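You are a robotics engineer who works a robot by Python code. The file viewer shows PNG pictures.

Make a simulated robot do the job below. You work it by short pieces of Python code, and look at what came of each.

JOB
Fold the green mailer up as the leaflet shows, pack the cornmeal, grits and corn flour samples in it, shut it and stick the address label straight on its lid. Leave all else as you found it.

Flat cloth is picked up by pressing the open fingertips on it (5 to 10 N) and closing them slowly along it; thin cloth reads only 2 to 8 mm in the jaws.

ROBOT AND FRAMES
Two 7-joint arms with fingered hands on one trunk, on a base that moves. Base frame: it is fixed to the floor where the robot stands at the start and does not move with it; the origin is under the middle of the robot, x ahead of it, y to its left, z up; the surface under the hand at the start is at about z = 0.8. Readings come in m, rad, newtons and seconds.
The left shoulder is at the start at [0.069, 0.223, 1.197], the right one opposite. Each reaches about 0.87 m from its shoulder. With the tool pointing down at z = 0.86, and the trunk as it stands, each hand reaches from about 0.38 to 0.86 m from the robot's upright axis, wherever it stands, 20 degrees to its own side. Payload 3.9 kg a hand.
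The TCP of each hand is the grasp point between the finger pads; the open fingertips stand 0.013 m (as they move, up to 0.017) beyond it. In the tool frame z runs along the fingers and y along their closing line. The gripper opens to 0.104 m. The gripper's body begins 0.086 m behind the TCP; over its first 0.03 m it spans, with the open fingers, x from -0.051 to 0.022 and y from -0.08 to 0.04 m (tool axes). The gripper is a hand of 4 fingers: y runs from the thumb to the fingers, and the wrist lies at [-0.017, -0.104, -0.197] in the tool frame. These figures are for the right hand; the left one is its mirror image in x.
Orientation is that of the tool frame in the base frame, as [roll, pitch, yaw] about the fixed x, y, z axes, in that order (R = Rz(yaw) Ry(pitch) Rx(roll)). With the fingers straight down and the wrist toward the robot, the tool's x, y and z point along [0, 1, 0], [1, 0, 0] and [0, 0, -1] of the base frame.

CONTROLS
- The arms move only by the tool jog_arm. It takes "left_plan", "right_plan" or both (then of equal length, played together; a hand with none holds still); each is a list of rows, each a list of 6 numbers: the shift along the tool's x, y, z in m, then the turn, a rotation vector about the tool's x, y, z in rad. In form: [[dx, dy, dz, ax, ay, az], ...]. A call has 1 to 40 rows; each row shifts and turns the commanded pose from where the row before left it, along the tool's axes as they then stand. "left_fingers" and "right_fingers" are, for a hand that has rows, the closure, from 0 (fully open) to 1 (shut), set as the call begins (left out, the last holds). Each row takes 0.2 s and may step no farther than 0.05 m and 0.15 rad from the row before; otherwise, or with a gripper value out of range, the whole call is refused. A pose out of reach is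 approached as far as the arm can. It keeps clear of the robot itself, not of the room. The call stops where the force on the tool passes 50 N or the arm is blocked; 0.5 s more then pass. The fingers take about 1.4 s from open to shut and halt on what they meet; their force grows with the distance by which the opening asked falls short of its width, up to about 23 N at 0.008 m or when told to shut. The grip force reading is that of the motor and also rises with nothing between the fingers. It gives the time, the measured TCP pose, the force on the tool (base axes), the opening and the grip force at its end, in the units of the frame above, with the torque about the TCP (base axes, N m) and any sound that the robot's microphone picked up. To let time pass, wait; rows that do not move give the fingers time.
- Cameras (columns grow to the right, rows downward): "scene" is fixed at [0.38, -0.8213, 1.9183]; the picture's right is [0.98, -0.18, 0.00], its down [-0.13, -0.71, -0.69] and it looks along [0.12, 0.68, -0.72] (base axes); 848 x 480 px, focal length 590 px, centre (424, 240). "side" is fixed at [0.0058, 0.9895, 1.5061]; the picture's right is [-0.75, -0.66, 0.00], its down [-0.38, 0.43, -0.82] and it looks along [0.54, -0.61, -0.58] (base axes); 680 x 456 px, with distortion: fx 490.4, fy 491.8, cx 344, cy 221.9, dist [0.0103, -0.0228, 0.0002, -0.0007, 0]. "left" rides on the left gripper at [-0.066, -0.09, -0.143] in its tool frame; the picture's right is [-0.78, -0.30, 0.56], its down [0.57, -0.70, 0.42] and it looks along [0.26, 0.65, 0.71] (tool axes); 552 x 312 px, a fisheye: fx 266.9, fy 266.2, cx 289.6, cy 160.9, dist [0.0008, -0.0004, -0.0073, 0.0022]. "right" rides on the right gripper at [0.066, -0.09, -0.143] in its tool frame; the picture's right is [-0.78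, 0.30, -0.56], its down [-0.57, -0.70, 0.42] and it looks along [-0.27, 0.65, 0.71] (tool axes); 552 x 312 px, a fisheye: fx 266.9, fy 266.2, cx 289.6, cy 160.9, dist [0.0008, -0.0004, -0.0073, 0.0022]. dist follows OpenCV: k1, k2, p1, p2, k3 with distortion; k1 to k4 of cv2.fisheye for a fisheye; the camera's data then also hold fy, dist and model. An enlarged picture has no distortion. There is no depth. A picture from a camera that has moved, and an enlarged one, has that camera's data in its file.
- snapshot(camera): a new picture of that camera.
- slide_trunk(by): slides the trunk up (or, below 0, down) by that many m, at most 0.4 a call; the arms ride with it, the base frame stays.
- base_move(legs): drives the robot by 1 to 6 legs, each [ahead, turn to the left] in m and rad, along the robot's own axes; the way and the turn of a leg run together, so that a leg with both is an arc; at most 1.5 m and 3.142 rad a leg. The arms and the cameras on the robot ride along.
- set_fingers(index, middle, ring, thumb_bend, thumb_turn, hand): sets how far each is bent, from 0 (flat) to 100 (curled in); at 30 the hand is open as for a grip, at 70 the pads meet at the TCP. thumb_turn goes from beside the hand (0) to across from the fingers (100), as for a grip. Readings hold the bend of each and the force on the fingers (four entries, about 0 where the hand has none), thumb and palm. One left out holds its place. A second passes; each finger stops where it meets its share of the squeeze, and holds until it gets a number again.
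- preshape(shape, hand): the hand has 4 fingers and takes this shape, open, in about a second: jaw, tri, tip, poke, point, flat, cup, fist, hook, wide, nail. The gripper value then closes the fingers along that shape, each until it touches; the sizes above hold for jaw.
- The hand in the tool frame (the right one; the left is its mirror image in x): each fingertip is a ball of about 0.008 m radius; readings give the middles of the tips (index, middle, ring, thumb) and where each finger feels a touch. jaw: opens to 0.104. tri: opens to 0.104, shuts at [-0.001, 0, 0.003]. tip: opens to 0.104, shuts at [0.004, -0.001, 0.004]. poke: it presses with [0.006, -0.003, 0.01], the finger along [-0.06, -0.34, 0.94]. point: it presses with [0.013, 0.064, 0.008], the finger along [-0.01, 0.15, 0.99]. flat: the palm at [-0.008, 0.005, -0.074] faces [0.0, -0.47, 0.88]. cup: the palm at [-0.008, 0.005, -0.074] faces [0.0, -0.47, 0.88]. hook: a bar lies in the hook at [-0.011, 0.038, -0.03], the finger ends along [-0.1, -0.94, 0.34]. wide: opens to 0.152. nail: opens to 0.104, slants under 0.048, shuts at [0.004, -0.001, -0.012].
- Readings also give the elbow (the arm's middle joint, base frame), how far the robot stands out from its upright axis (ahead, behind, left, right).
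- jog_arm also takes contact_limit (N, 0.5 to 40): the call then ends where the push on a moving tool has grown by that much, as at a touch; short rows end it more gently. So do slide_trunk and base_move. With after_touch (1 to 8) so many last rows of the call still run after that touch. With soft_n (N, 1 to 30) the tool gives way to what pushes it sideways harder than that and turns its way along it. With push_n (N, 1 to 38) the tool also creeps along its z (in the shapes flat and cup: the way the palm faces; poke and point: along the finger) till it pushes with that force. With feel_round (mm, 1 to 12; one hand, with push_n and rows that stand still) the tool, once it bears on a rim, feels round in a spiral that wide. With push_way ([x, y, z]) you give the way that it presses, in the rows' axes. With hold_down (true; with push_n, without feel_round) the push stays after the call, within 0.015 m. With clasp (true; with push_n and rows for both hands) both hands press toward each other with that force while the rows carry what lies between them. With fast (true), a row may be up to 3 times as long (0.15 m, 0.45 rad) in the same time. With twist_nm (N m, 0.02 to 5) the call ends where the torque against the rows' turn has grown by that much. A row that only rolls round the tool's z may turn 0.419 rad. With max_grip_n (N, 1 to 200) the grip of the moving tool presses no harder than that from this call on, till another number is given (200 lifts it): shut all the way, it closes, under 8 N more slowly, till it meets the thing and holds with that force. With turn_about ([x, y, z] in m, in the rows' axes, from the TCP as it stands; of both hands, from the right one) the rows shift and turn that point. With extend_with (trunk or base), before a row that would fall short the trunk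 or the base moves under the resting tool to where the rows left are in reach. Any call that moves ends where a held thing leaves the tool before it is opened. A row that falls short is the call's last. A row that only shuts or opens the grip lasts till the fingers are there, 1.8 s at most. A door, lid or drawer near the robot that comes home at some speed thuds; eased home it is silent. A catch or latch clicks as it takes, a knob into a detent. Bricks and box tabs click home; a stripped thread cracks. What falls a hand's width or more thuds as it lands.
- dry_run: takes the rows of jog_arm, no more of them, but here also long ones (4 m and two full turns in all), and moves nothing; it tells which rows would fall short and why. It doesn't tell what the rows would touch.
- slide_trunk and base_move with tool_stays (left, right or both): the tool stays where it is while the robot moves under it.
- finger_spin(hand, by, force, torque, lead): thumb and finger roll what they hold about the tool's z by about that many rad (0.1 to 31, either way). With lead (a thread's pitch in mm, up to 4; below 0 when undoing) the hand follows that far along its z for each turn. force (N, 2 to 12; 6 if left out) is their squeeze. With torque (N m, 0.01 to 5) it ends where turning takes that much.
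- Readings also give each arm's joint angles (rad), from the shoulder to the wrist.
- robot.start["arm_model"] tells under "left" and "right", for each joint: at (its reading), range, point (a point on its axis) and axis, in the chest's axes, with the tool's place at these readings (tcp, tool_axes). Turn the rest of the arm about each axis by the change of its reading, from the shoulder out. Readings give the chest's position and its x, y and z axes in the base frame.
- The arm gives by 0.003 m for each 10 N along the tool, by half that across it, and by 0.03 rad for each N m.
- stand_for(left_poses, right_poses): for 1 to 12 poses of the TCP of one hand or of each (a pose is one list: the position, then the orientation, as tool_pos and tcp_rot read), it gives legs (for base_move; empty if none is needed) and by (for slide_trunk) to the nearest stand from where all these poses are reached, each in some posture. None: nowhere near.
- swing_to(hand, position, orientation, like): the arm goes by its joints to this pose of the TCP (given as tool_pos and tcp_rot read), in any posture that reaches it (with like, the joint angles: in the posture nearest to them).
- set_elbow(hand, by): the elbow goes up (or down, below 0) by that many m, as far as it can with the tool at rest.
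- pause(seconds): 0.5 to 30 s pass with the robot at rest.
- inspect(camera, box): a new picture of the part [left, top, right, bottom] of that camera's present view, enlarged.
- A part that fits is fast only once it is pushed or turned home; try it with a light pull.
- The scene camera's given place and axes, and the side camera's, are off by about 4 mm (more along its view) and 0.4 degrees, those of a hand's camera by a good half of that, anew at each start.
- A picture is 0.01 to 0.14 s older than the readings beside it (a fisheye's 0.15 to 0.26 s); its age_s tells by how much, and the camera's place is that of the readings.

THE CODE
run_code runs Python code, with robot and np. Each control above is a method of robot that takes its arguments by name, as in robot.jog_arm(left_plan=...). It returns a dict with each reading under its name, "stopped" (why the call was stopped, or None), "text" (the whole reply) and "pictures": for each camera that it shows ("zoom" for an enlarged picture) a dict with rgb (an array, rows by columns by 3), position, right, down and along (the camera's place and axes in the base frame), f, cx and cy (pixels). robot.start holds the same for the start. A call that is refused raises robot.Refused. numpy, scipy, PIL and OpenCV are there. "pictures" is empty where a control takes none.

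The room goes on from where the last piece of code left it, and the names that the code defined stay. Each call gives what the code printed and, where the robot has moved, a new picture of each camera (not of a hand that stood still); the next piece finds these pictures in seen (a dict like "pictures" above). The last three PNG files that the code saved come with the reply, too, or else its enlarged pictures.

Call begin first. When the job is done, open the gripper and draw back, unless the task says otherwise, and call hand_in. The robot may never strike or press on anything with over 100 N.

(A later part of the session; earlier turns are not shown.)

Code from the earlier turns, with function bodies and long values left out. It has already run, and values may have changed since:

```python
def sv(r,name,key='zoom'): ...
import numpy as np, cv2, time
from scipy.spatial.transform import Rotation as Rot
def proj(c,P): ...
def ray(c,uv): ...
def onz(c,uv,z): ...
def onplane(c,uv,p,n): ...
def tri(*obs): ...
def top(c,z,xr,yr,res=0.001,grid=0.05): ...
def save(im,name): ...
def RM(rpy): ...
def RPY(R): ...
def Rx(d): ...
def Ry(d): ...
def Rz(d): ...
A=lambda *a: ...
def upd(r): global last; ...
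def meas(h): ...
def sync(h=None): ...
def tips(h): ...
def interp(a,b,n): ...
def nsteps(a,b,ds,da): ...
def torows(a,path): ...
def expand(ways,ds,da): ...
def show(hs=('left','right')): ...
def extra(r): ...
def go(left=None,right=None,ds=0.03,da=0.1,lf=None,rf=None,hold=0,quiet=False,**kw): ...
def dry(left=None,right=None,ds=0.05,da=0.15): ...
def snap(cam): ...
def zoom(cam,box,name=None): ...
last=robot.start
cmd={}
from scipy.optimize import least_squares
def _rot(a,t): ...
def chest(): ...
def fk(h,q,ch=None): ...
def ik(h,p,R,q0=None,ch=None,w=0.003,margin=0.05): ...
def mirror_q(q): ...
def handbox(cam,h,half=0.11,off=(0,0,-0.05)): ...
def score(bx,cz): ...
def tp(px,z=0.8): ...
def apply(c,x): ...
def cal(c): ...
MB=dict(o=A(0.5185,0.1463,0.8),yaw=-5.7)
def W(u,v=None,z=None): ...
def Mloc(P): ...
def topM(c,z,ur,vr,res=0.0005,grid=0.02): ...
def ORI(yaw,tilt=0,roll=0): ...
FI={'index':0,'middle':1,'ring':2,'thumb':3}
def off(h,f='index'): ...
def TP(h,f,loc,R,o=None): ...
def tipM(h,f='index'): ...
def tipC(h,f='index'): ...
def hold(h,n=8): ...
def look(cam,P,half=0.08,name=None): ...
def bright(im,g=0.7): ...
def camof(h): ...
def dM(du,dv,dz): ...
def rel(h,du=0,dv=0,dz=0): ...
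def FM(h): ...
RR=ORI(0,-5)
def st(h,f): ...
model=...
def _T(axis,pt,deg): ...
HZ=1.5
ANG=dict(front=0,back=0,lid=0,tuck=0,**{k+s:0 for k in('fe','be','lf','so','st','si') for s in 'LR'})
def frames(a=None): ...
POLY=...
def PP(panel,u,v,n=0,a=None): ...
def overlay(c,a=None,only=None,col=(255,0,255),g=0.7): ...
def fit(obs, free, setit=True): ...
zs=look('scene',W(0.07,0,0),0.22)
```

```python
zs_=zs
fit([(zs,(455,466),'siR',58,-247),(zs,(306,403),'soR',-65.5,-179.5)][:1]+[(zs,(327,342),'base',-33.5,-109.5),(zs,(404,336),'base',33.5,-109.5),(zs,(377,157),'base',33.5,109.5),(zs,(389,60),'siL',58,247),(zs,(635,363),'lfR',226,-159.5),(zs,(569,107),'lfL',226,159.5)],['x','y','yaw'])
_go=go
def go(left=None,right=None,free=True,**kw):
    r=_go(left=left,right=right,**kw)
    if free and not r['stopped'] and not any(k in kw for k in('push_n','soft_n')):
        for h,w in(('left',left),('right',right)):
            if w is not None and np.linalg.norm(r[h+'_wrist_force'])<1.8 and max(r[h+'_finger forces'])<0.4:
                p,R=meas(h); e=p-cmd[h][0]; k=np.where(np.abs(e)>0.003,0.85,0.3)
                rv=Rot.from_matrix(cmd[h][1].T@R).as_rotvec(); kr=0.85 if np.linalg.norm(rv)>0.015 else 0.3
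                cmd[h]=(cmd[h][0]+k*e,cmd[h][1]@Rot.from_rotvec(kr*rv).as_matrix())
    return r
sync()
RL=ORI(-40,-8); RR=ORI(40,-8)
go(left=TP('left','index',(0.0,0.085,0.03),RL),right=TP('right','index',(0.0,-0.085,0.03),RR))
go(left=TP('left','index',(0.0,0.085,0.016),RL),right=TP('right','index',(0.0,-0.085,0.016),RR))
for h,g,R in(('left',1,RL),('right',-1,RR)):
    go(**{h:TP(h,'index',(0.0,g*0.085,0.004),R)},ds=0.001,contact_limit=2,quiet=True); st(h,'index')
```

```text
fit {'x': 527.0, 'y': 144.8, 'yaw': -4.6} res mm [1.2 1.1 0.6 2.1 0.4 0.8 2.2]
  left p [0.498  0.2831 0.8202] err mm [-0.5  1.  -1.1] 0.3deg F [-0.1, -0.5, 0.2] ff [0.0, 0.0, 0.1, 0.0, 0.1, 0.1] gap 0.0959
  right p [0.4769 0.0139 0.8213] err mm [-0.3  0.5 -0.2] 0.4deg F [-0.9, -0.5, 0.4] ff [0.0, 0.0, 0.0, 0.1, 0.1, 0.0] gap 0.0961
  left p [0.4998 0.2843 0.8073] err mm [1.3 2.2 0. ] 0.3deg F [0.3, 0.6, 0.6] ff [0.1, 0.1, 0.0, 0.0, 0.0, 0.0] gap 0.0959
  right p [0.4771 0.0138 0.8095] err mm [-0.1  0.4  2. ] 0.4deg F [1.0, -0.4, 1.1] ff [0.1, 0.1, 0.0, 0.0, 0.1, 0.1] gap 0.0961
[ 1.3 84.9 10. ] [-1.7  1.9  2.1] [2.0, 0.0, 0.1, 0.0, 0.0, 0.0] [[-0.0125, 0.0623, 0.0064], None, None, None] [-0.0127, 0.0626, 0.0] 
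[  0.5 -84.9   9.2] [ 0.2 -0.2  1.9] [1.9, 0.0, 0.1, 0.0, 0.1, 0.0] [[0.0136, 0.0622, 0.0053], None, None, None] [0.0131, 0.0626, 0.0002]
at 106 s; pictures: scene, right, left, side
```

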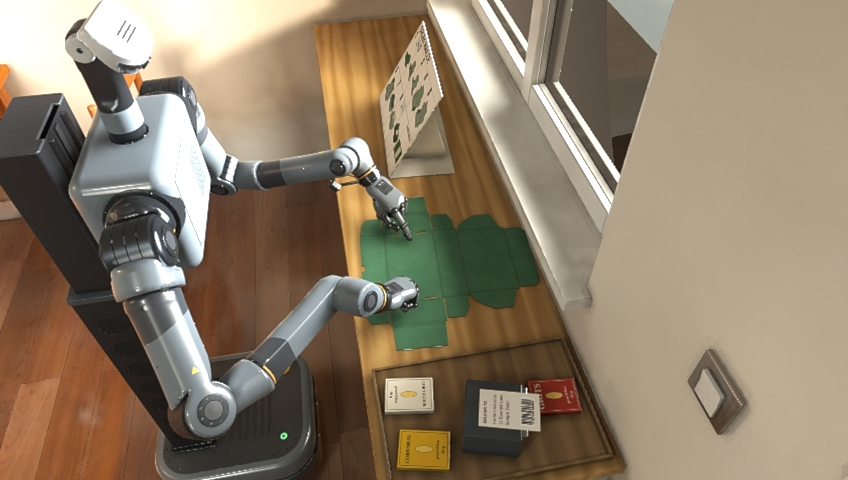

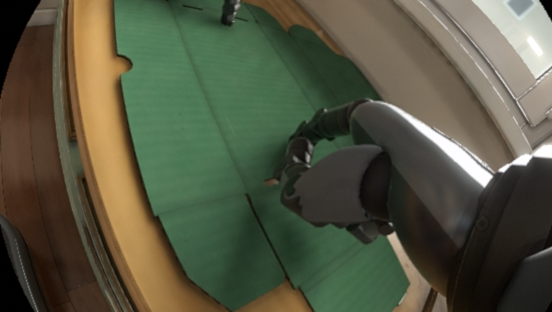

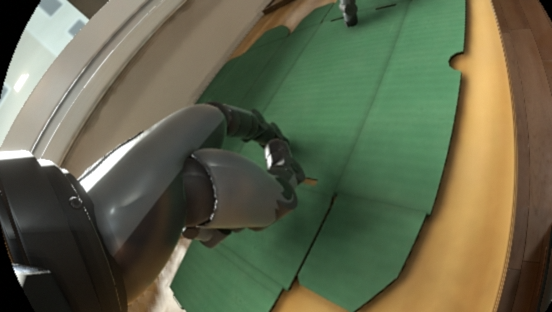

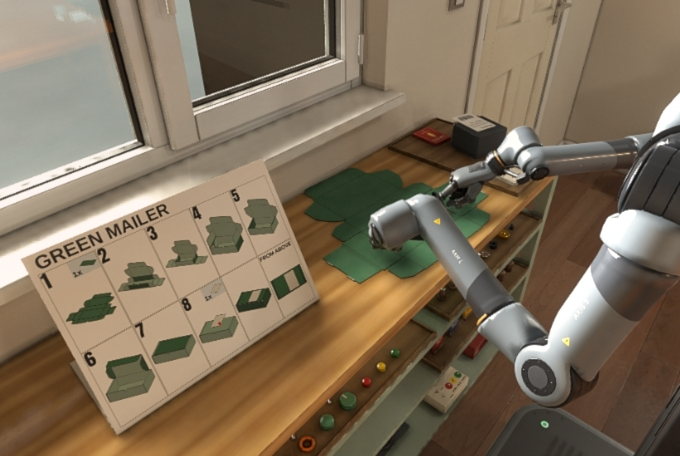

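```python
def dragto(o,yaw,hs=('left','right'),n=3,ds=0.004):
    D=Rz(yaw-MB['yaw']); o=A(o[0],o[1],0.8)
    w={h:(o+D@(cmd[h][0]-MB['o']),D@cmd[h][1]) for h in hs}
    print(dry(**w))
    r=go(**w,ds=ds,push_n=n,push_way=[float(x) for x in cmd[hs[0]][1].T@A(0,0,-1)])
    MB['o']=o; MB['yaw']=yaw
dragto((0.446,0.145),0.0)
st('left','index'); st('right','index')
zs=look('scene',W(0.07,0,0),0.24); save(overlay(zs),'a.png')
```

```text
every row is in reach
left fingertips at the last pose, as now bent (base frame): [[0.446, 0.23, 0.808], [0.403, 0.298, 0.855], [0.413, 0.314, 0.86], [0.416, 0.249, 0.83]]
right fingertips at the last pose, as now bent (base frame): [[0.446, 0.061, 0.808], [0.403, -0.007, 0.854], [0.412, -0.024, 0.859], [0.415, 0.041, 0.83]]
  left p [0.4094 0.2802 0.7998] err mm [0. 0. 0.] 0.0deg F [0.3, 0.8, 3.6] ff [4.0, 0.0, 0.0, 0.0, 0.0, 0.1] gap 0.0
  right p [0.4083 0.0107 0.7995] err mm [0. 0. 0.] 0.0deg F [1.3, -0.6, 3.7] ff [3.8, 0.0, 0.1, 0.0, 0.1, 0.1] gap 0.0
[ 1.6 84.8  8.2] [0.3 0.8 3.6] [4.0, 0.0, 0.0, 0.0, 0.0, 0.1] [[-0.0125, 0.0611, 0.0055], None, None, None] [-0.0138, 0.0623, 0.001] 
[  1.2 -84.3   8.5] [ 1.3 -0.6  3.7] [3.8, 0.0, 0.1, 0.0, 0.1, 0.1] [[0.0127, 0.0617, 0.0059], None, None, None] [0.0131, 0.0626, 0.0002]
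at 111 s; pictures: scene, right, left, side, a.png
```

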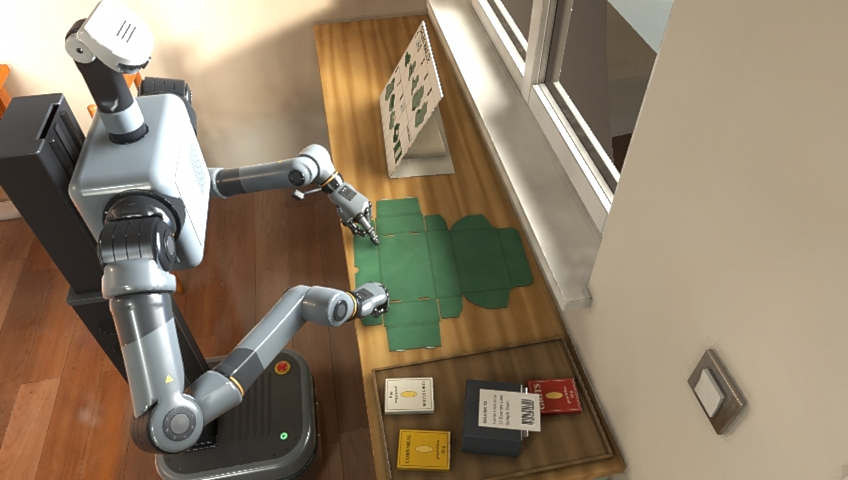

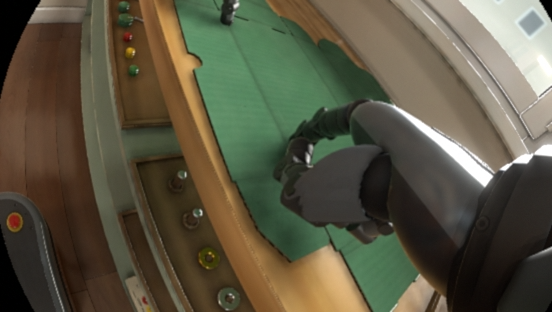

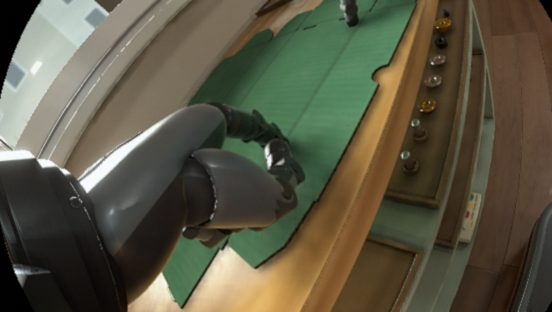

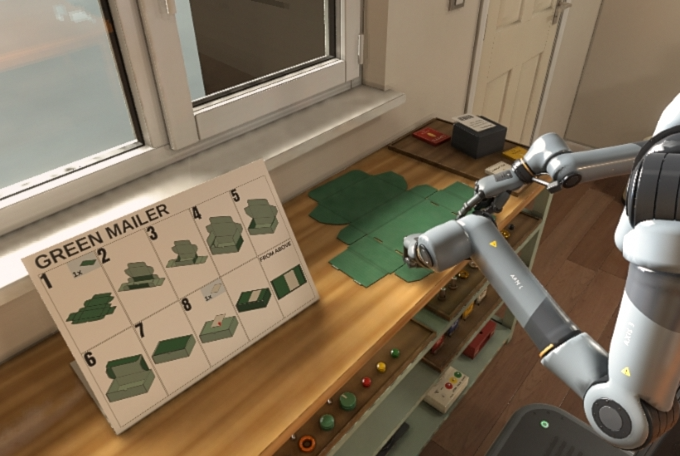

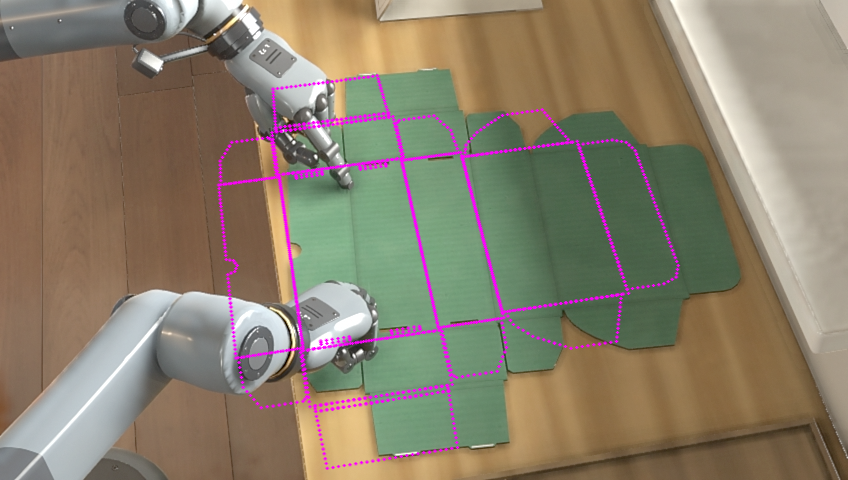

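```python
fit([(zs,(509,443),'siR',58,-247),(zs,(464,322),'base',33.5,-109.5),(zs,(440,157),'base',33.5,109.5),(zs,(451,69),'siL',58,247),(zs,(678,345),'lfR',226,-159.5),(zs,(612,111),'lfL',226,159.5)],['x','y','yaw'])
go(left=rel('left',0,0,0.02),right=rel('right',0,0,0.02),quiet=True)
RL=ORI(-30,-28); RR=ORI(30,-28)
go(left=TP('left','index',(0.03,0.085,0.03),RL),right=TP('right','index',(0.03,-0.085,0.03),RR),quiet=True)
print(Mloc(tips('left')))
go(left=TP('left','index',(0.03,0.085,0.016),RL),right=TP('right','index',(0.03,-0.085,0.016),RR),quiet=True)
for h,g,R in(('left',1,RL),('right',-1,RR)):
    go(**{h:TP(h,'index',(0.03,g*0.085,0.004),R)},ds=0.001,contact_limit=2,quiet=True); st(h,'index')
dragto((MB['o'][0]-0.03,0.145),-1.0,n=6,ds=0.008)
st('left','index'); st('right','index')
zs=look('scene',W(0.07,0,0),0.24); save(overlay(zs),'a.png')
```

```text
fit {'x': 510.8, 'y': 145.1, 'yaw': -4.0} res mm [1.4 0.9 1.7 1.  2.7 1. ]
[[ 0.0284  0.0856  0.0315]
 [-0.0354  0.1499  0.0483]
 [-0.0301  0.1685  0.0519]
 [-0.0095  0.1022  0.0392]]
[30.2 84.8 14.6] [0.8 0.3 2. ] [0.1, 0.1, 0.1, 0.0, 2.0, 0.0] [None, None, None, [-0.0169, 0.005, -0.0189]] [-0.0132, 0.0626, -0.0008] 
[ 29.8 -85.9  13. ] [ 1.  -0.1  0.6] [0.1, 0.0, 0.0, 0.0, 1.0, 0.1] [None, None, None, [0.0158, 0.0038, -0.0182]] [0.0131, 0.0627, 0.0001] 
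every row is in reach
left fingertips at the last pose, as now bent (base frame): [[0.512, 0.23, 0.813], [0.449, 0.295, 0.831], [0.455, 0.314, 0.834], [0.474, 0.246, 0.822]]
right fingertips at the last pose, as now bent (base frame): [[0.509, 0.059, 0.814], [0.444, -0.004, 0.831], [0.449, -0.023, 0.834], [0.47, 0.044, 0.822]]
  left p [0.4714 0.2685 0.783 ] err mm [0. 0. 0.] 0.0deg F [0.9, -0.4, 5.8] ff [0.1, 0.0, 0.1, 0.1, 5.4, 0.1] gap 0.0958
  right p [0.4682 0.0208 0.7831] err mm [0. 0. 0.] 0.0deg F [3.2, -2.0, 5.1] ff [0.0, 0.0, 0.1, 0.1, 5.8, 0.0] gap 0.0962
[29.7 84.7 13. ] [ 0.9 -0.4  5.8] [0.1, 0.0, 0.1, 0.1, 5.4, 0.1] [None, None, None, [-0.0172, 0.0061, -0.0194]] [-0.0132, 0.0626, -0.0008] 
[ 31.2 -85.5  12.4] [ 3.2 -1.9  5.1] [0.0, 0.0, 0.1, 0.1, 5.8, 0.0] [None, None, None, [0.0166, 0.0051, -0.0194]] [0.0131, 0.0627, 0.0001]
at 117 s; pictures: scene, right, left, side, a.png
```

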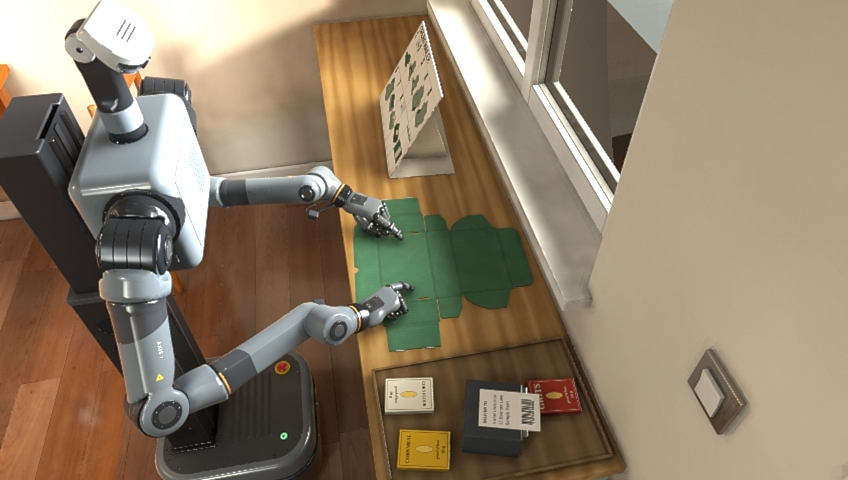

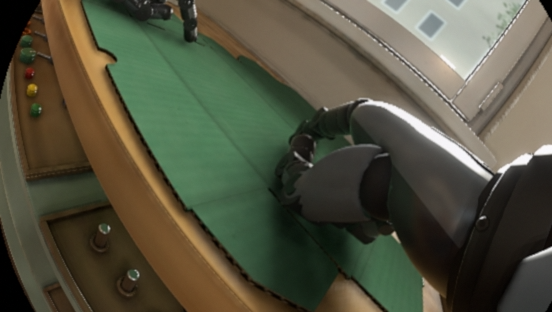

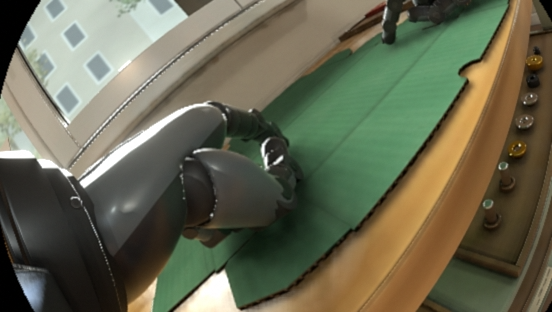

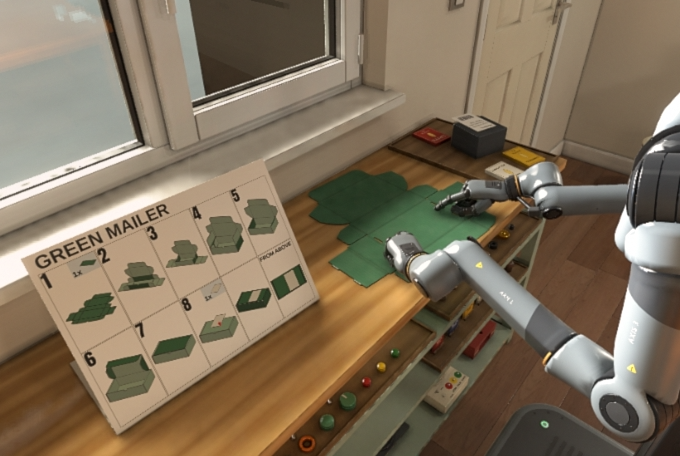

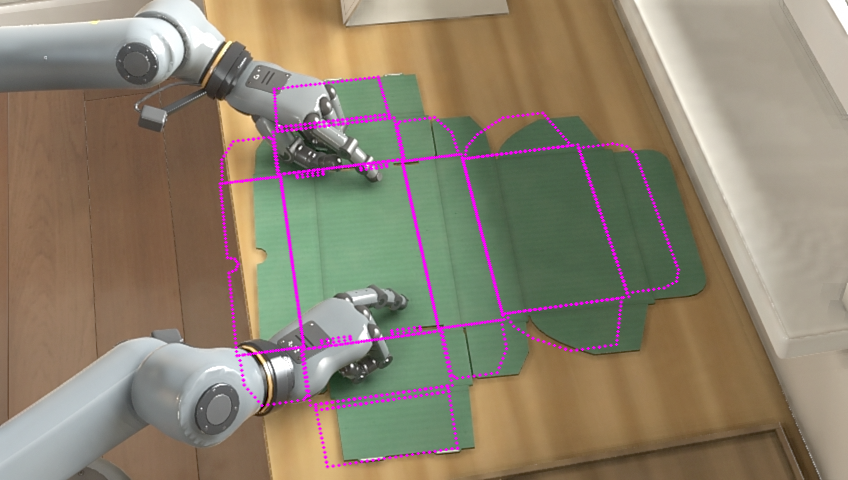

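```python
fit([(zs,(474,447),'siR',58,-247),(zs,(429,327),'base',33.5,-109.5),(zs,(406,162),'base',33.5,109.5),(zs,(416,74),'siL',58,247),(zs,(640,350),'lfR',226,-159.5),(zs,(577,117),'lfL',226,159.5)],['x','y','yaw'])
go(left=rel('left',0,0,0.03),right=rel('right',0,0,0.03),quiet=True)
RL=ORI(0,0); RR=ORI(8,0)
w=dict(left=TP('left','index',(0.075,0.208,0.035),RL),right=TP('right','index',(0.075,-0.208,0.035),RR)); print(dry(**w))
go(**w,quiet=True)
go(left=TP('left','index',(0.075,0.208,0.014),RL),right=TP('right','index',(0.075,-0.208,0.014),RR),quiet=True)
for h,g,R in(('left',1,RL),('right',-1,RR)):
    go(**{h:TP(h,'index',(0.075,g*0.208,0.0),R)},ds=0.001,contact_limit=1.5,quiet=True); st(h,'index')
zs=look('scene',W(0.07,0,0),0.24); save(overlay(zs),'a.png')
```

```text
fit {'x': 509.6, 'y': 145.6, 'yaw': -4.2} res mm [0.3 0.3 1.2 0.8 0.8 1.7]
every row is in reach
left fingertips at the last pose, as now bent (base frame): [[0.599, 0.348, 0.835], [0.532, 0.377, 0.892], [0.53, 0.396, 0.897], [0.564, 0.345, 0.86]]
right fingertips at the last pose, as now bent (base frame): [[0.57, -0.066, 0.835], [0.502, -0.095, 0.891], [0.5, -0.114, 0.896], [0.534, -0.063, 0.86]]
[ 74.8 209.    5.9] [-2.1 -0.2  0.8] [1.1, 0.0, 0.0, 0.0, 0.0, 0.1] [[-0.0131, 0.063, 0.0056], None, None, None] [-0.0126, 0.0625, 0.0004] 
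[  74.3 -206.6    5.8] [-0.8 -0.3  0.7] [1.0, 0.0, 0.0, 0.0, 0.1, 0.0] [[0.0133, 0.063, 0.0062], None, None, None] [0.0131, 0.0627, 0.0001]
at 126 s; pictures: scene, right, left, side, a.png
```

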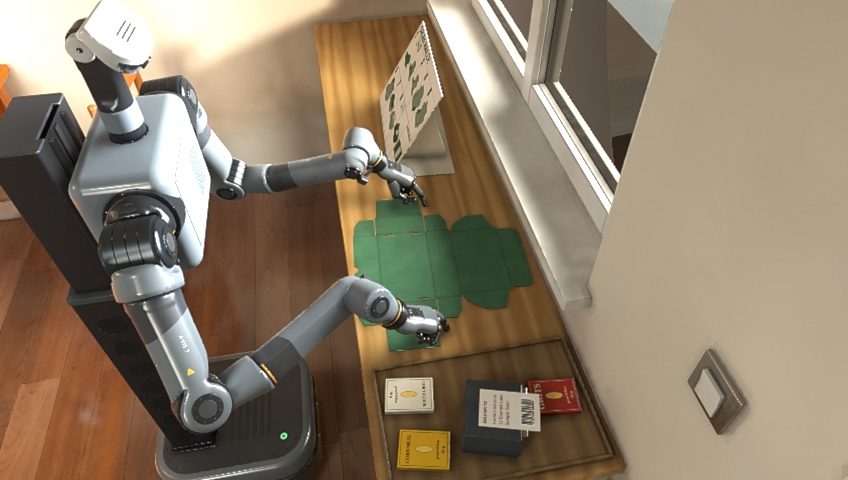

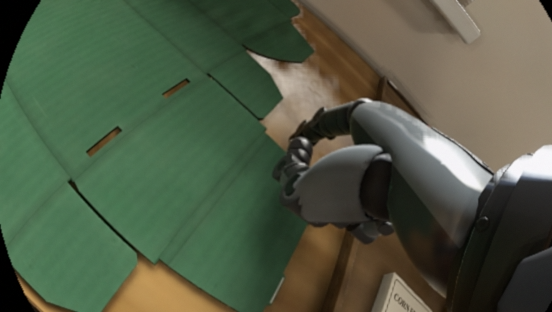

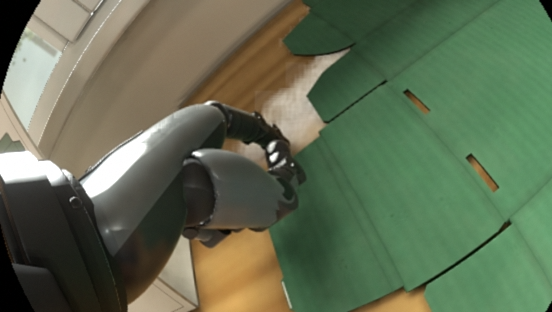

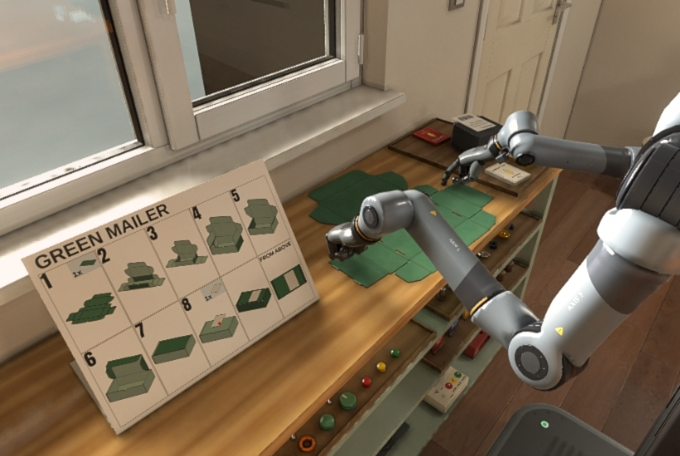

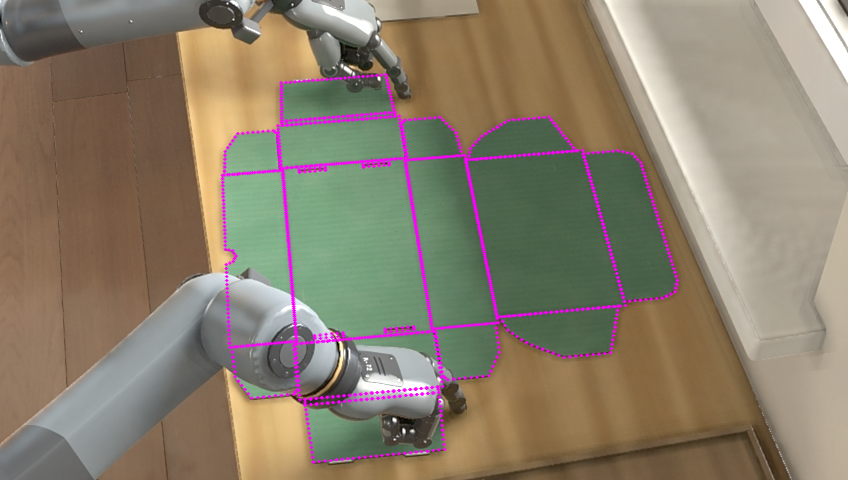

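```python
def wt(h,f,P,R=None):
    R=cmd[h][1] if R is None else R
    return (np.asarray(P,float)-R@off(h,f),R)
zl=(cmd['left'][0]+cmd['left'][1]@off('left'))[2]; zr=(cmd['right'][0]+cmd['right'][1]@off('right'))[2]
go(left=wt('left','index',(0.512,0.353,zl)),right=wt('right','index',(0.512,-0.063,zr)),ds=0.004,push_n=1.5,push_way=[0,0,1])
MB['o']=A(0.446,0.145,0.8); MB['yaw']=0
st('left','index'); st('right','index')
zs=look('scene',W(0.07,0,0),0.24); save(overlay(zs),'a.png')
```

```text
left p [0.4528 0.3699 0.8077] err mm [0. 0. 0.] 0.0deg F [1.0, -0.4, -0.1] ff [1.1, 0.0, 0.0, 0.1, 0.0, 0.0] gap 0.0961
  right p [ 0.451  -0.0819  0.8059] err mm [0. 0. 0.] 0.0deg F [1.0, -0.4, 2.3] ff [1.6, 0.0, 0.1, 0.0, 0.0, 0.0] gap 0.096
[ 67.8 206.9   8. ] [ 1.  -0.4 -0.1] [1.1, 0.0, 0.0, 0.1, 0.0, 0.0] [[-0.0129, 0.0627, 0.006], None, None, None] [-0.0134, 0.0622, -0.0002] 
[  66.5 -209.1    6. ] [ 1.  -0.4  2.3] [1.6, 0.0, 0.1, 0.0, 0.0, 0.0] [[0.013, 0.0621, 0.0061], None, None, None] [0.0131, 0.0627, 0.0001]
at 131 s; pictures: scene, right, left, side, a.png
```

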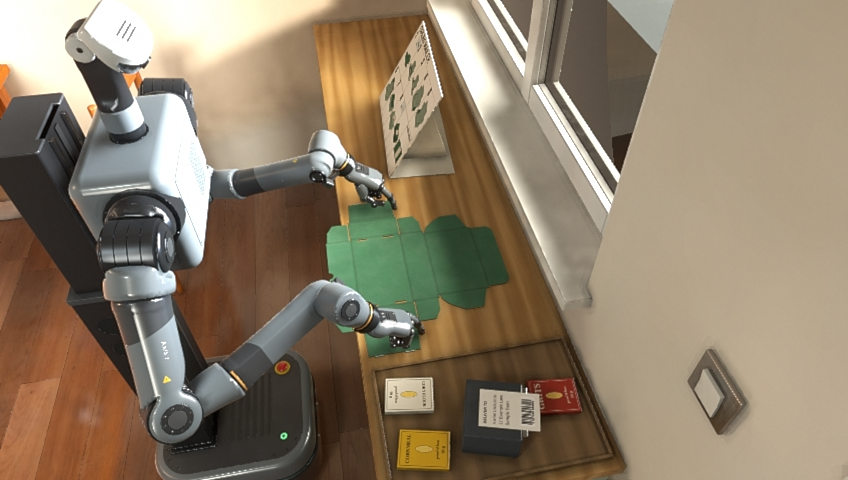

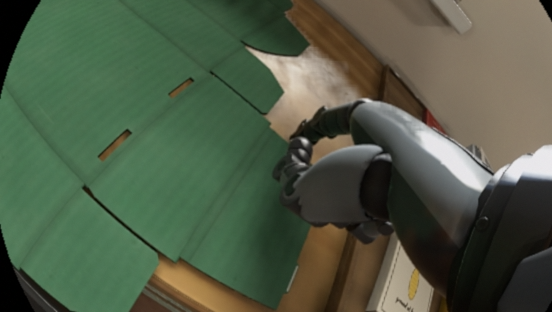

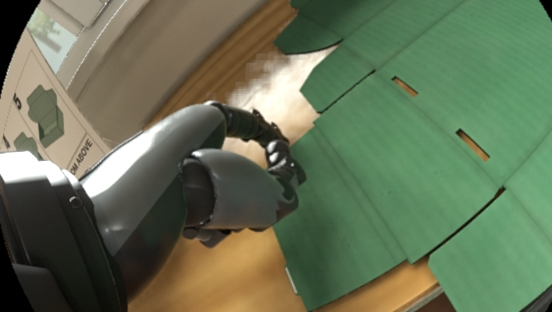

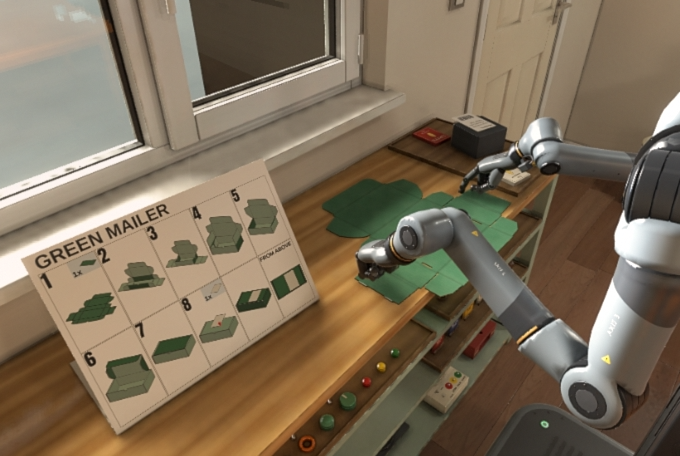

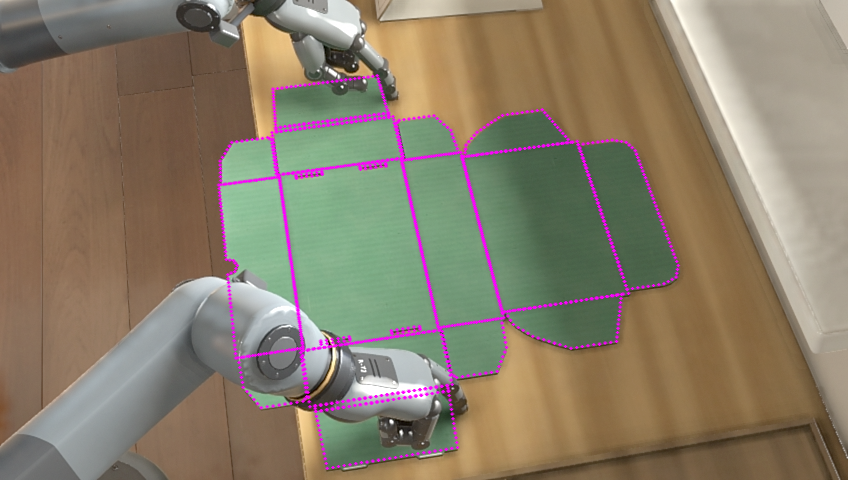

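```python
go(left=rel('left',0.003,0,0.04),right=rel('right',0.003,0,0.04),quiet=True)
r=upd(robot.base_move(legs=[[-0.04,0]])); print(extra(r),r['robot x, y, heading']); sync()
def thumbhook(h):
    upd(robot.preshape(shape='nail',hand=h))
    go(**{h:(None,None)},**{h[0]+'f':0.6},hold=4,quiet=True)
    upd(robot.set_fingers(hand=h,index=100,middle=100,ring=100)); upd(robot.pause(seconds=0.8)); print(h,last[h+'_fingertips'])
go(right=(W(-0.05,-0.12,0.08),ORI(15,-10)),quiet=True)
thumbhook('right')
RL=ORI(-75,5)
w=[TP('left','index',(0.02,0.07,0.04),RL),TP('left','index',(0.02,0.07,0.016),RL)]; print(dry(left=w)); go(left=w)
go(left=TP('left','index',(0.02,0.07,0.004),RL),ds=0.001,contact_limit=2,quiet=True); hold('left',8); st('left','index')
RR=ORI(10,-15)
w=[TP('right','thumb',(-0.15,-0.04,0.05),RR),TP('right','thumb',(-0.145,-0.04,-0.011),RR),TP('right','thumb',(-0.119,-0.04,-0.011),RR)]
print(dry(right=w))
```

```text
[-0.0768, 0.1468, -0.004]
right [[0.0075, -0.01, -0.0439], [-0.0107, -0.0069, -0.0561], [-0.0303, -0.0093, -0.061], [0.0, -0.0288, -0.0134]]
every row is in reach
left fingertips at the last pose, as now bent (base frame): [[0.464, 0.215, 0.817], [0.471, 0.284, 0.879], [0.488, 0.291, 0.884], [0.45, 0.244, 0.846]]
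  left p [0.4601 0.278  0.8221] err mm [-2.3 -0.3  0.3] 0.1deg F [-0.3, 0.3, -0.3] ff [0.1, 0.0, 0.0, 0.0, 0.1, 0.0] gap 0.0

  left p [0.4611 0.2796 0.8134] err mm [0. 0. 0.] 0.0deg F [-0.2, 1.3, 7.7] ff [7.6, 0.0, 0.1, 0.0, 0.0, 0.1] gap 0.096
[18.7 70.7 10.5] [-0.2  1.3  7.7] [7.6, 0.0, 0.1, 0.0, 0.0, 0.1] [[-0.0177, 0.0685, 0.0047], None, None, None] [-0.013, 0.0627, -0.0018] 
every row is in reach
right fingertips at the last pose, as now bent (base frame): [[0.336, 0.115, 0.836], [0.338, 0.096, 0.835], [0.337, 0.076, 0.839], [0.326, 0.105, 0.788]]
at 148 s; pictures: scene, right, left, side
```

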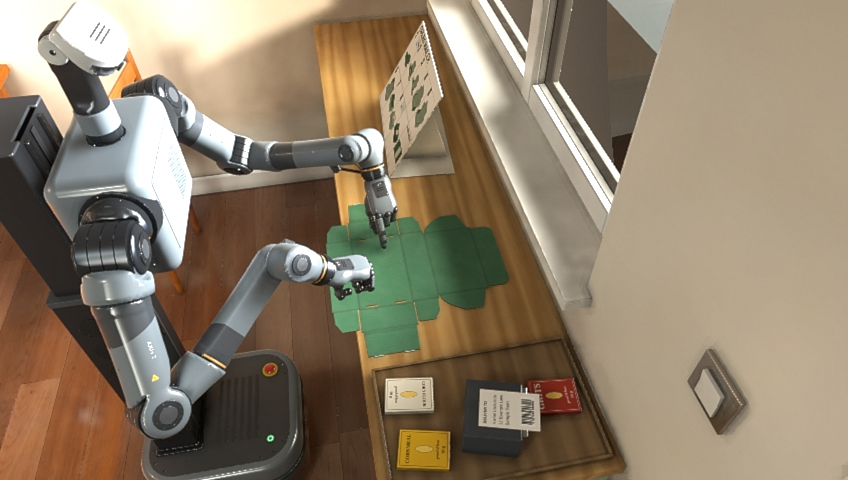

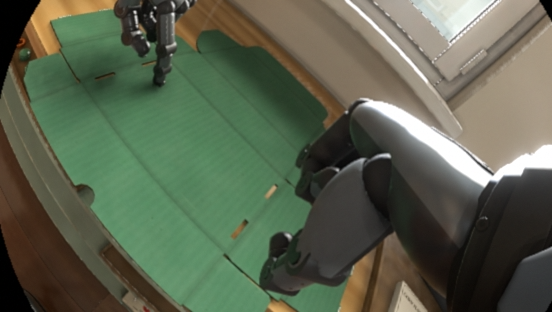

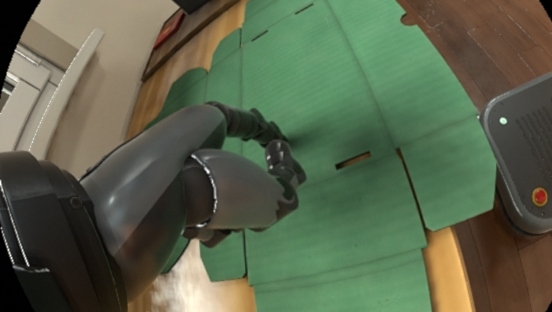

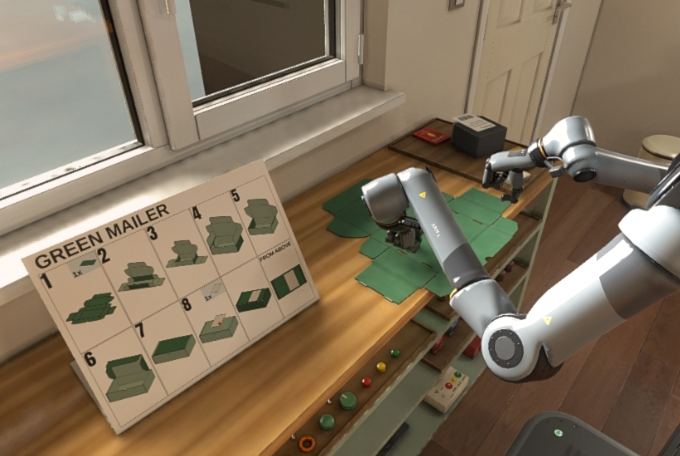

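```python
go(right=w[:1],quiet=True); print(last['right_fingertips'])
w=[TP('right','thumb',(-0.146,-0.04,-0.011),RR),TP('right','thumb',(-0.119,-0.04,-0.011),RR)]
go(right=w,ds=0.01); st('right','thumb')
def fpt(th,r=0.053,n=0.0105,v=-0.04):
    t=np.radians(th); return (-0.0643-r*np.cos(t)-n*np.sin(t),v,0.0015+r*np.sin(t)-n*np.cos(t))
for th in (10,20,30,45,60):
    go(right=TP('right','thumb',fpt(th),RR),ds=0.004,quiet=True,hold=2); print(th,end=' '); st('right','thumb')
zs=look('scene',W(-0.02,0,0.02),0.15); save(overlay(zs,dict(front=60)),'a.png')
```

```text
[[0.0079, -0.0052, -0.0564], [-0.0107, -0.0069, -0.0561], [-0.0303, -0.0093, -0.061], [0.0, -0.0288, -0.0134]]
  right p [0.3589 0.1107 0.785 ] err mm [1.1 0.3 1.5] 0.4deg F [0.6, -0.4, 0.4] ff [0.1, 0.0, 0.0, 0.0, 0.1, 0.1] gap 0.0354
[-117.9  -39.8   -9.7] [ 0.6 -0.4  0.4] [0.1, 0.0, 0.0, 0.0, 0.1, 0.1] None [0.0, -0.0288, -0.0134] 
10 [-120.2  -39.7   -1.2] [-0.3  0.4 -2.3] [0.1, 0.0, 0.0, 0.1, 2.1, 0.1] [None, None, None, [-0.0005, -0.03, -0.0207]] [0.0006, -0.031, -0.0135] 
20 [-116.4  -41.3    6.6] [-1.6  0.5 -2.4] [0.0, 0.0, 0.0, 0.0, 2.7, 0.0] [None, None, None, [-0.0003, -0.0271, -0.0196]] [-0.0002, -0.0306, -0.0122] 
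30 [-116.2  -41.1   16.6] [-0.8 -0.4 -1.7] [0.1, 0.1, 0.1, 0.0, 2.9, 0.0] [None, None, None, [-0.0003, -0.0284, -0.0177]] [-0.0002, -0.0306, -0.0122] 
45 [-109.5  -41.4   30.9] [-2.4 -1.3 -3.7] [0.0, 0.0, 0.1, 0.1, 3.7, 0.1] [None, None, None, [-0.0001, -0.0272, -0.0166]] [-0.0002, -0.0306, -0.0122] 
60 [-100.6  -42.1   40.6] [-3.8 -2.3 -4. ] [0.0, 0.1, 0.0, 0.0, 4.6, 0.0] [None, None, None, [0.0007, -0.0278, -0.0174]] [-0.0002, -0.0306, -0.0122]
at 159 s; pictures: scene, right, left, side, a.png
```

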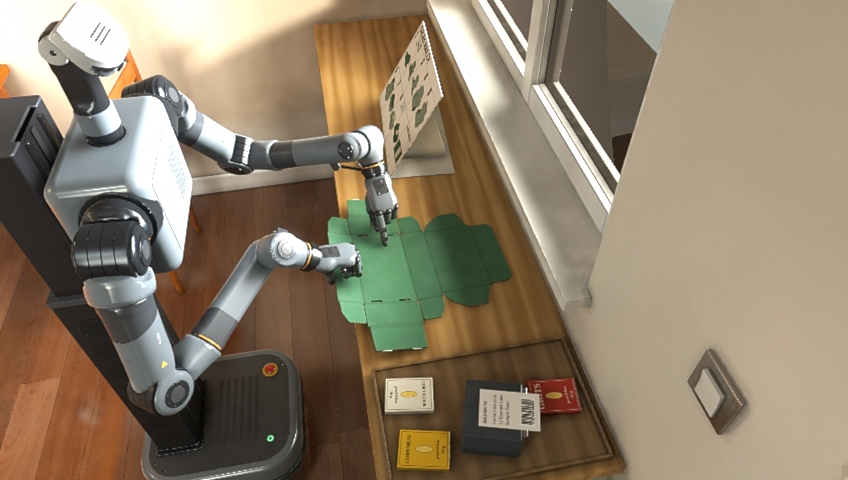

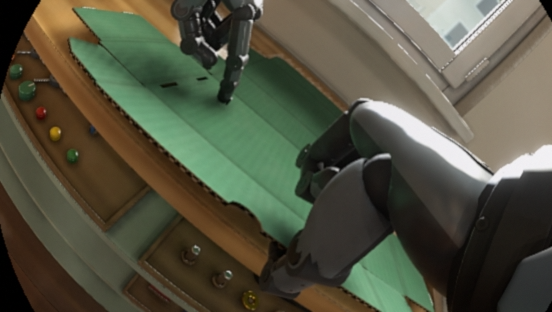

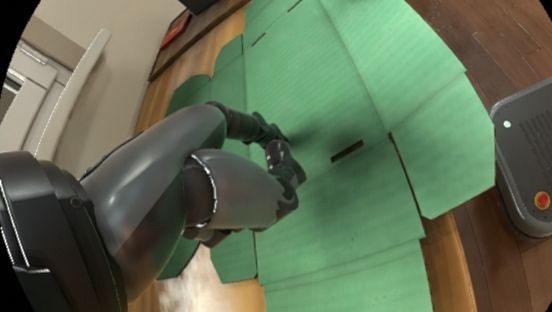

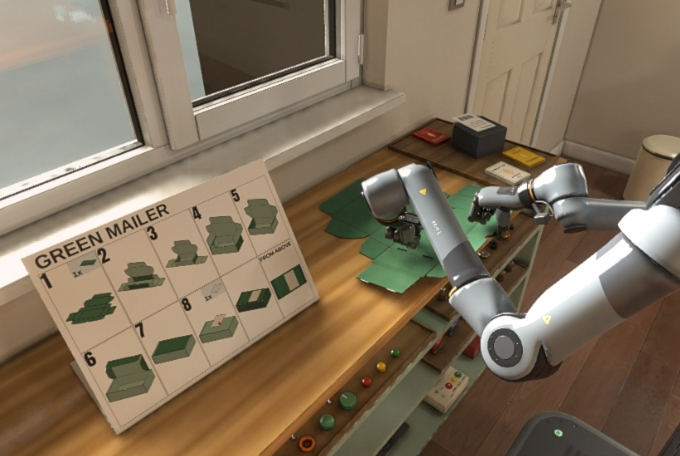

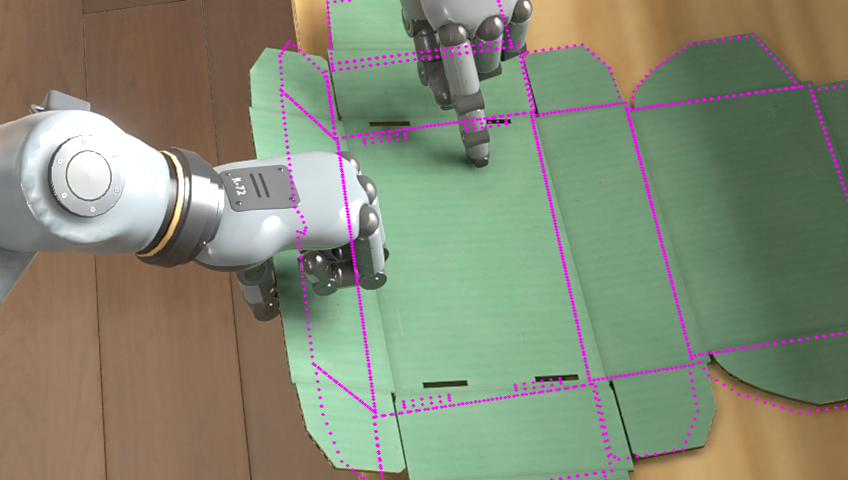

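```python
st('left','index')
for th in (45,30,20,10,0):
    go(right=TP('right','thumb',fpt(th),RR),ds=0.004,quiet=True,hold=2); print(th,end=' '); st('right','thumb')
st('left','index')
zs=look('scene',W(0.02,0,0.02),0.2); save(overlay(zs),'a.png')
zd=look('side',W(0.0,0.05,0.02),0.15); save(overlay(zd),'b.png')
```

```text
[23.8 68.7 19.3] [4.1 0.3 9.4] [9.7, 0.0, 0.1, 0.0, 0.0, 0.0] [[-0.0173, 0.0692, 0.0056], None, None, None] [-0.0124, 0.0644, 0.0] 
45 [-106.6  -38.2   30.3] [ 0.   1.1 -3. ] [0.0, 0.0, 0.1, 0.0, 2.6, 0.0] [None, None, None, [-0.0003, -0.0268, -0.0171]] [0.001, -0.0298, -0.0128] 
30 [-116.1  -41.    17.1] [ 0.7  0.8 -3.6] [0.0, 0.1, 0.1, 0.0, 2.6, 0.0] [None, None, None, [0.0003, -0.027, -0.0193]] [0.001, -0.0298, -0.0128] 
20 [-117.2  -40.7    8.7] [ 1.   0.1 -2.2] [0.1, 0.0, 0.0, 0.0, 2.1, 0.1] [None, None, None, [-0.0002, -0.0274, -0.0191]] [0.001, -0.0298, -0.0128] 
10 [-117.9  -40.8   -0.2] [ 0.7  0.  -1.6] [0.0, 0.1, 0.0, 0.1, 1.4, 0.0] [None, None, None, [-0.0001, -0.0295, -0.0204]] [0.001, -0.0298, -0.0128] 
0 [-118.3  -42.3   -9.4] [ 1.1  0.5 -0.3] [0.0, 0.2, 0.0, 0.1, 0.0, 0.0] None [0.0003, -0.0303, -0.0131] 
[20.1 68.8  9.4] [-0.7  1.2  8.2] [7.6, 0.0, 0.0, 0.0, 0.1, 0.1] [[-0.0171, 0.068, 0.0063], None, None, None] [-0.0125, 0.0628, -0.0004]
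at 166 s; pictures: scene, right, left, side, a.png, b.png
```

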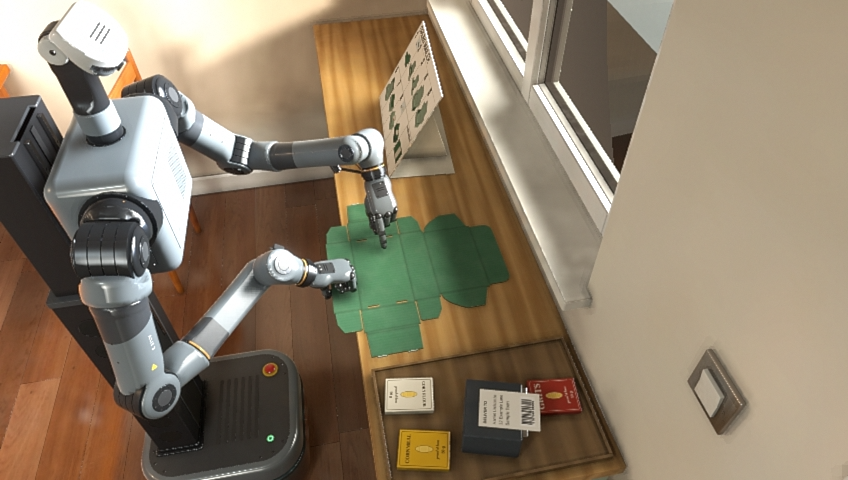

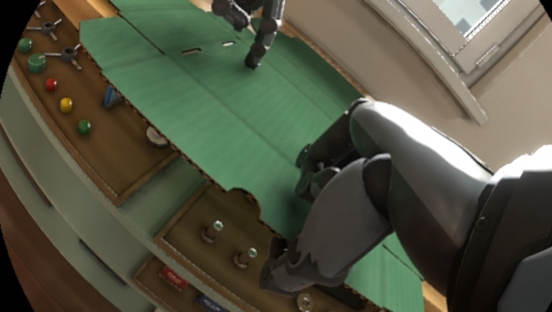

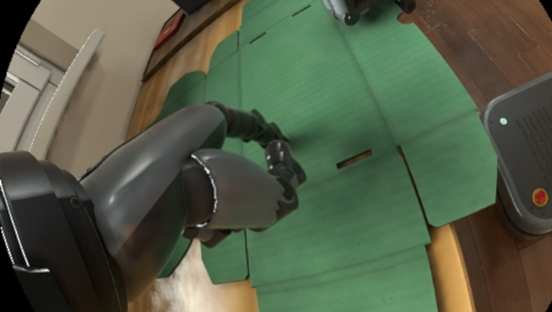

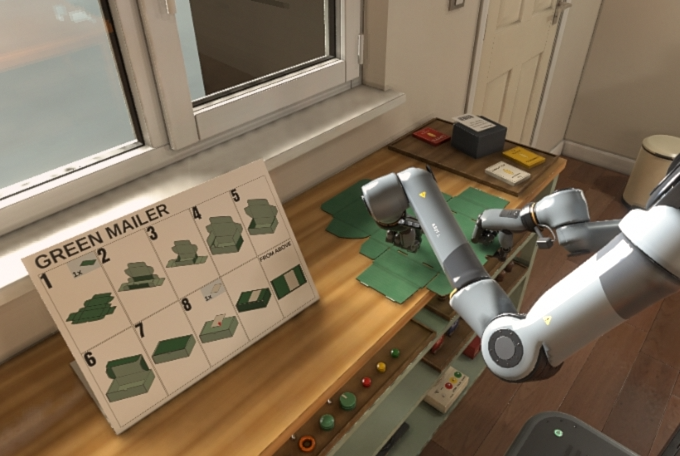

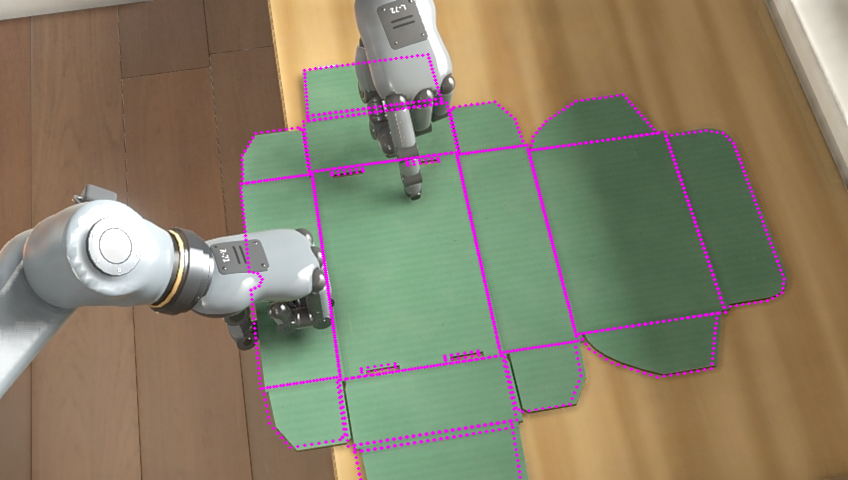

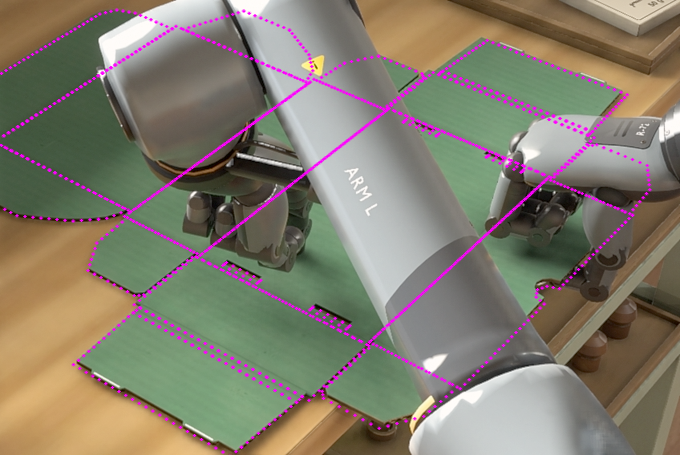

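```python
MB['o']=A(0.4475,0.1445,0.8); MB['yaw']=0.5
go(left=rel('left',0,0,0.02),quiet=True); go(left=(None,None),quiet=True)
RL=ORI(-88,12)
w=[TP('left','index',(-0.008,0.04,0.03),RL),TP('left','index',(-0.008,0.04,0.016),RL)]; print(dry(left=w)); go(left=w)
go(left=TP('left','index',(-0.008,0.04,0.004),RL),ds=0.001,contact_limit=2,quiet=True); hold('left',20); st('left','index')
RR=ORI(5,-15)
go(right=TP('right','thumb',(-0.119,-0.024,-0.011),RR),ds=0.01); st('right','thumb')
for th in (10,20,30,45,60):
    go(right=TP('right','thumb',fpt(th,v=-0.024),RR),ds=0.004,quiet=True,hold=2); print(th,end=' '); st('right','thumb'); print('     L',np.round(tipM('left')*1000,1),FM('left'))
zs=look('scene',W(-0.02,0,0.02),0.15); save(overlay(zs,dict(front=60)),'a.png')
```

```text
every row is in reach
left fingertips at the last pose, as now bent (base frame): [[0.438, 0.185, 0.815], [0.46, 0.243, 0.885], [0.479, 0.245, 0.89], [0.431, 0.213, 0.848]]
  left p [0.45   0.2475 0.8276] err mm [ 0.8  0.3 -1.5] 0.3deg F [-0.2, 0.5, -0.1] ff [0.0, 0.0, 0.0, 0.0, 0.0, 0.0] gap 0.096

  left p [0.4492 0.2471 0.8206] err mm [0. 0. 0.] 0.0deg F [0.4, 5.3, 18.1] ff [19.0, 0.1, 0.0, 0.0, 0.1, 0.1] gap 0.096
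[-8.6 41.7 10.6] [ 0.4  5.3 18.1] [19.0, 0.1, 0.0, 0.0, 0.1, 0.1] [[-0.015, 0.0679, 0.0058], None, None, None] [-0.0131, 0.0613, -0.0003] 
  right p [0.3608 0.1228 0.7838] err mm [-0.5  0.5 -0.4] 0.3deg F [0.6, 0.6, 0.1] ff [0.0, 0.0, 0.0, 0.1, 0.0, 0.0] gap 0.0355
[-119.4  -23.7  -11.4] [0.6 0.6 0.1] [0.0, 0.0, 0.0, 0.1, 0.0, 0.0] None [0.0003, -0.0303, -0.0131] 
10 [-117.2  -23.    -1.3] [-0.5 -0.5 -3.1] [0.0, 0.0, 0.0, 0.1, 2.1, 0.0] [None, None, None, [-0.0002, -0.0289, -0.0198]] [0.0003, -0.0303, -0.0131] 
     L [-8.5 40.1  9.3] [-1.4  6.7 20.1]
20 [-118.9  -24.8    7.8] [ 0.8 -0.8 -5.3] [0.0, 0.0, 0.0, 0.0, 4.3, 0.0] [None, None, None, [-0.0002, -0.028, -0.018]] [0.0003, -0.0312, -0.0119] 
     L [-6.9 38.7  9.1] [-0.6  6.5 19.7]
30 [-113.9  -23.9   16.9] [-0.8 -0.9 -5.5] [0.0, 0.0, 0.0, 0.0, 6.0, 0.0] [None, None, None, [0.0005, -0.0279, -0.0164]] [0.0003, -0.0312, -0.0119] 
     L [-7.9 39.3  9.6] [-0.8  5.1 20. ]
45 [-110.8  -23.9   30.6] [-1.7 -0.3 -6.5] [0.1, 0.1, 0.1, 0.1, 5.5, 0.0] [None, None, None, [-0.0002, -0.0262, -0.0156]] [0.0004, -0.0327, -0.012] 
     L [-8.  39.2  9.7] [-0.1  5.  20.8]
60 [-100.9  -26.    41.7] [-2.7 -0.6 -4. ] [0.0, 0.0, 0.0, 0.0, 5.1, 0.0] [None, None, None, [0.0001, -0.0254, -0.014]] [0.0004, -0.0327, -0.012] 
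     L [-7.9 39.   9.6] [ 0.3  4.  19.2]
at 179 s; pictures: scene, right, left, side, a.png
```

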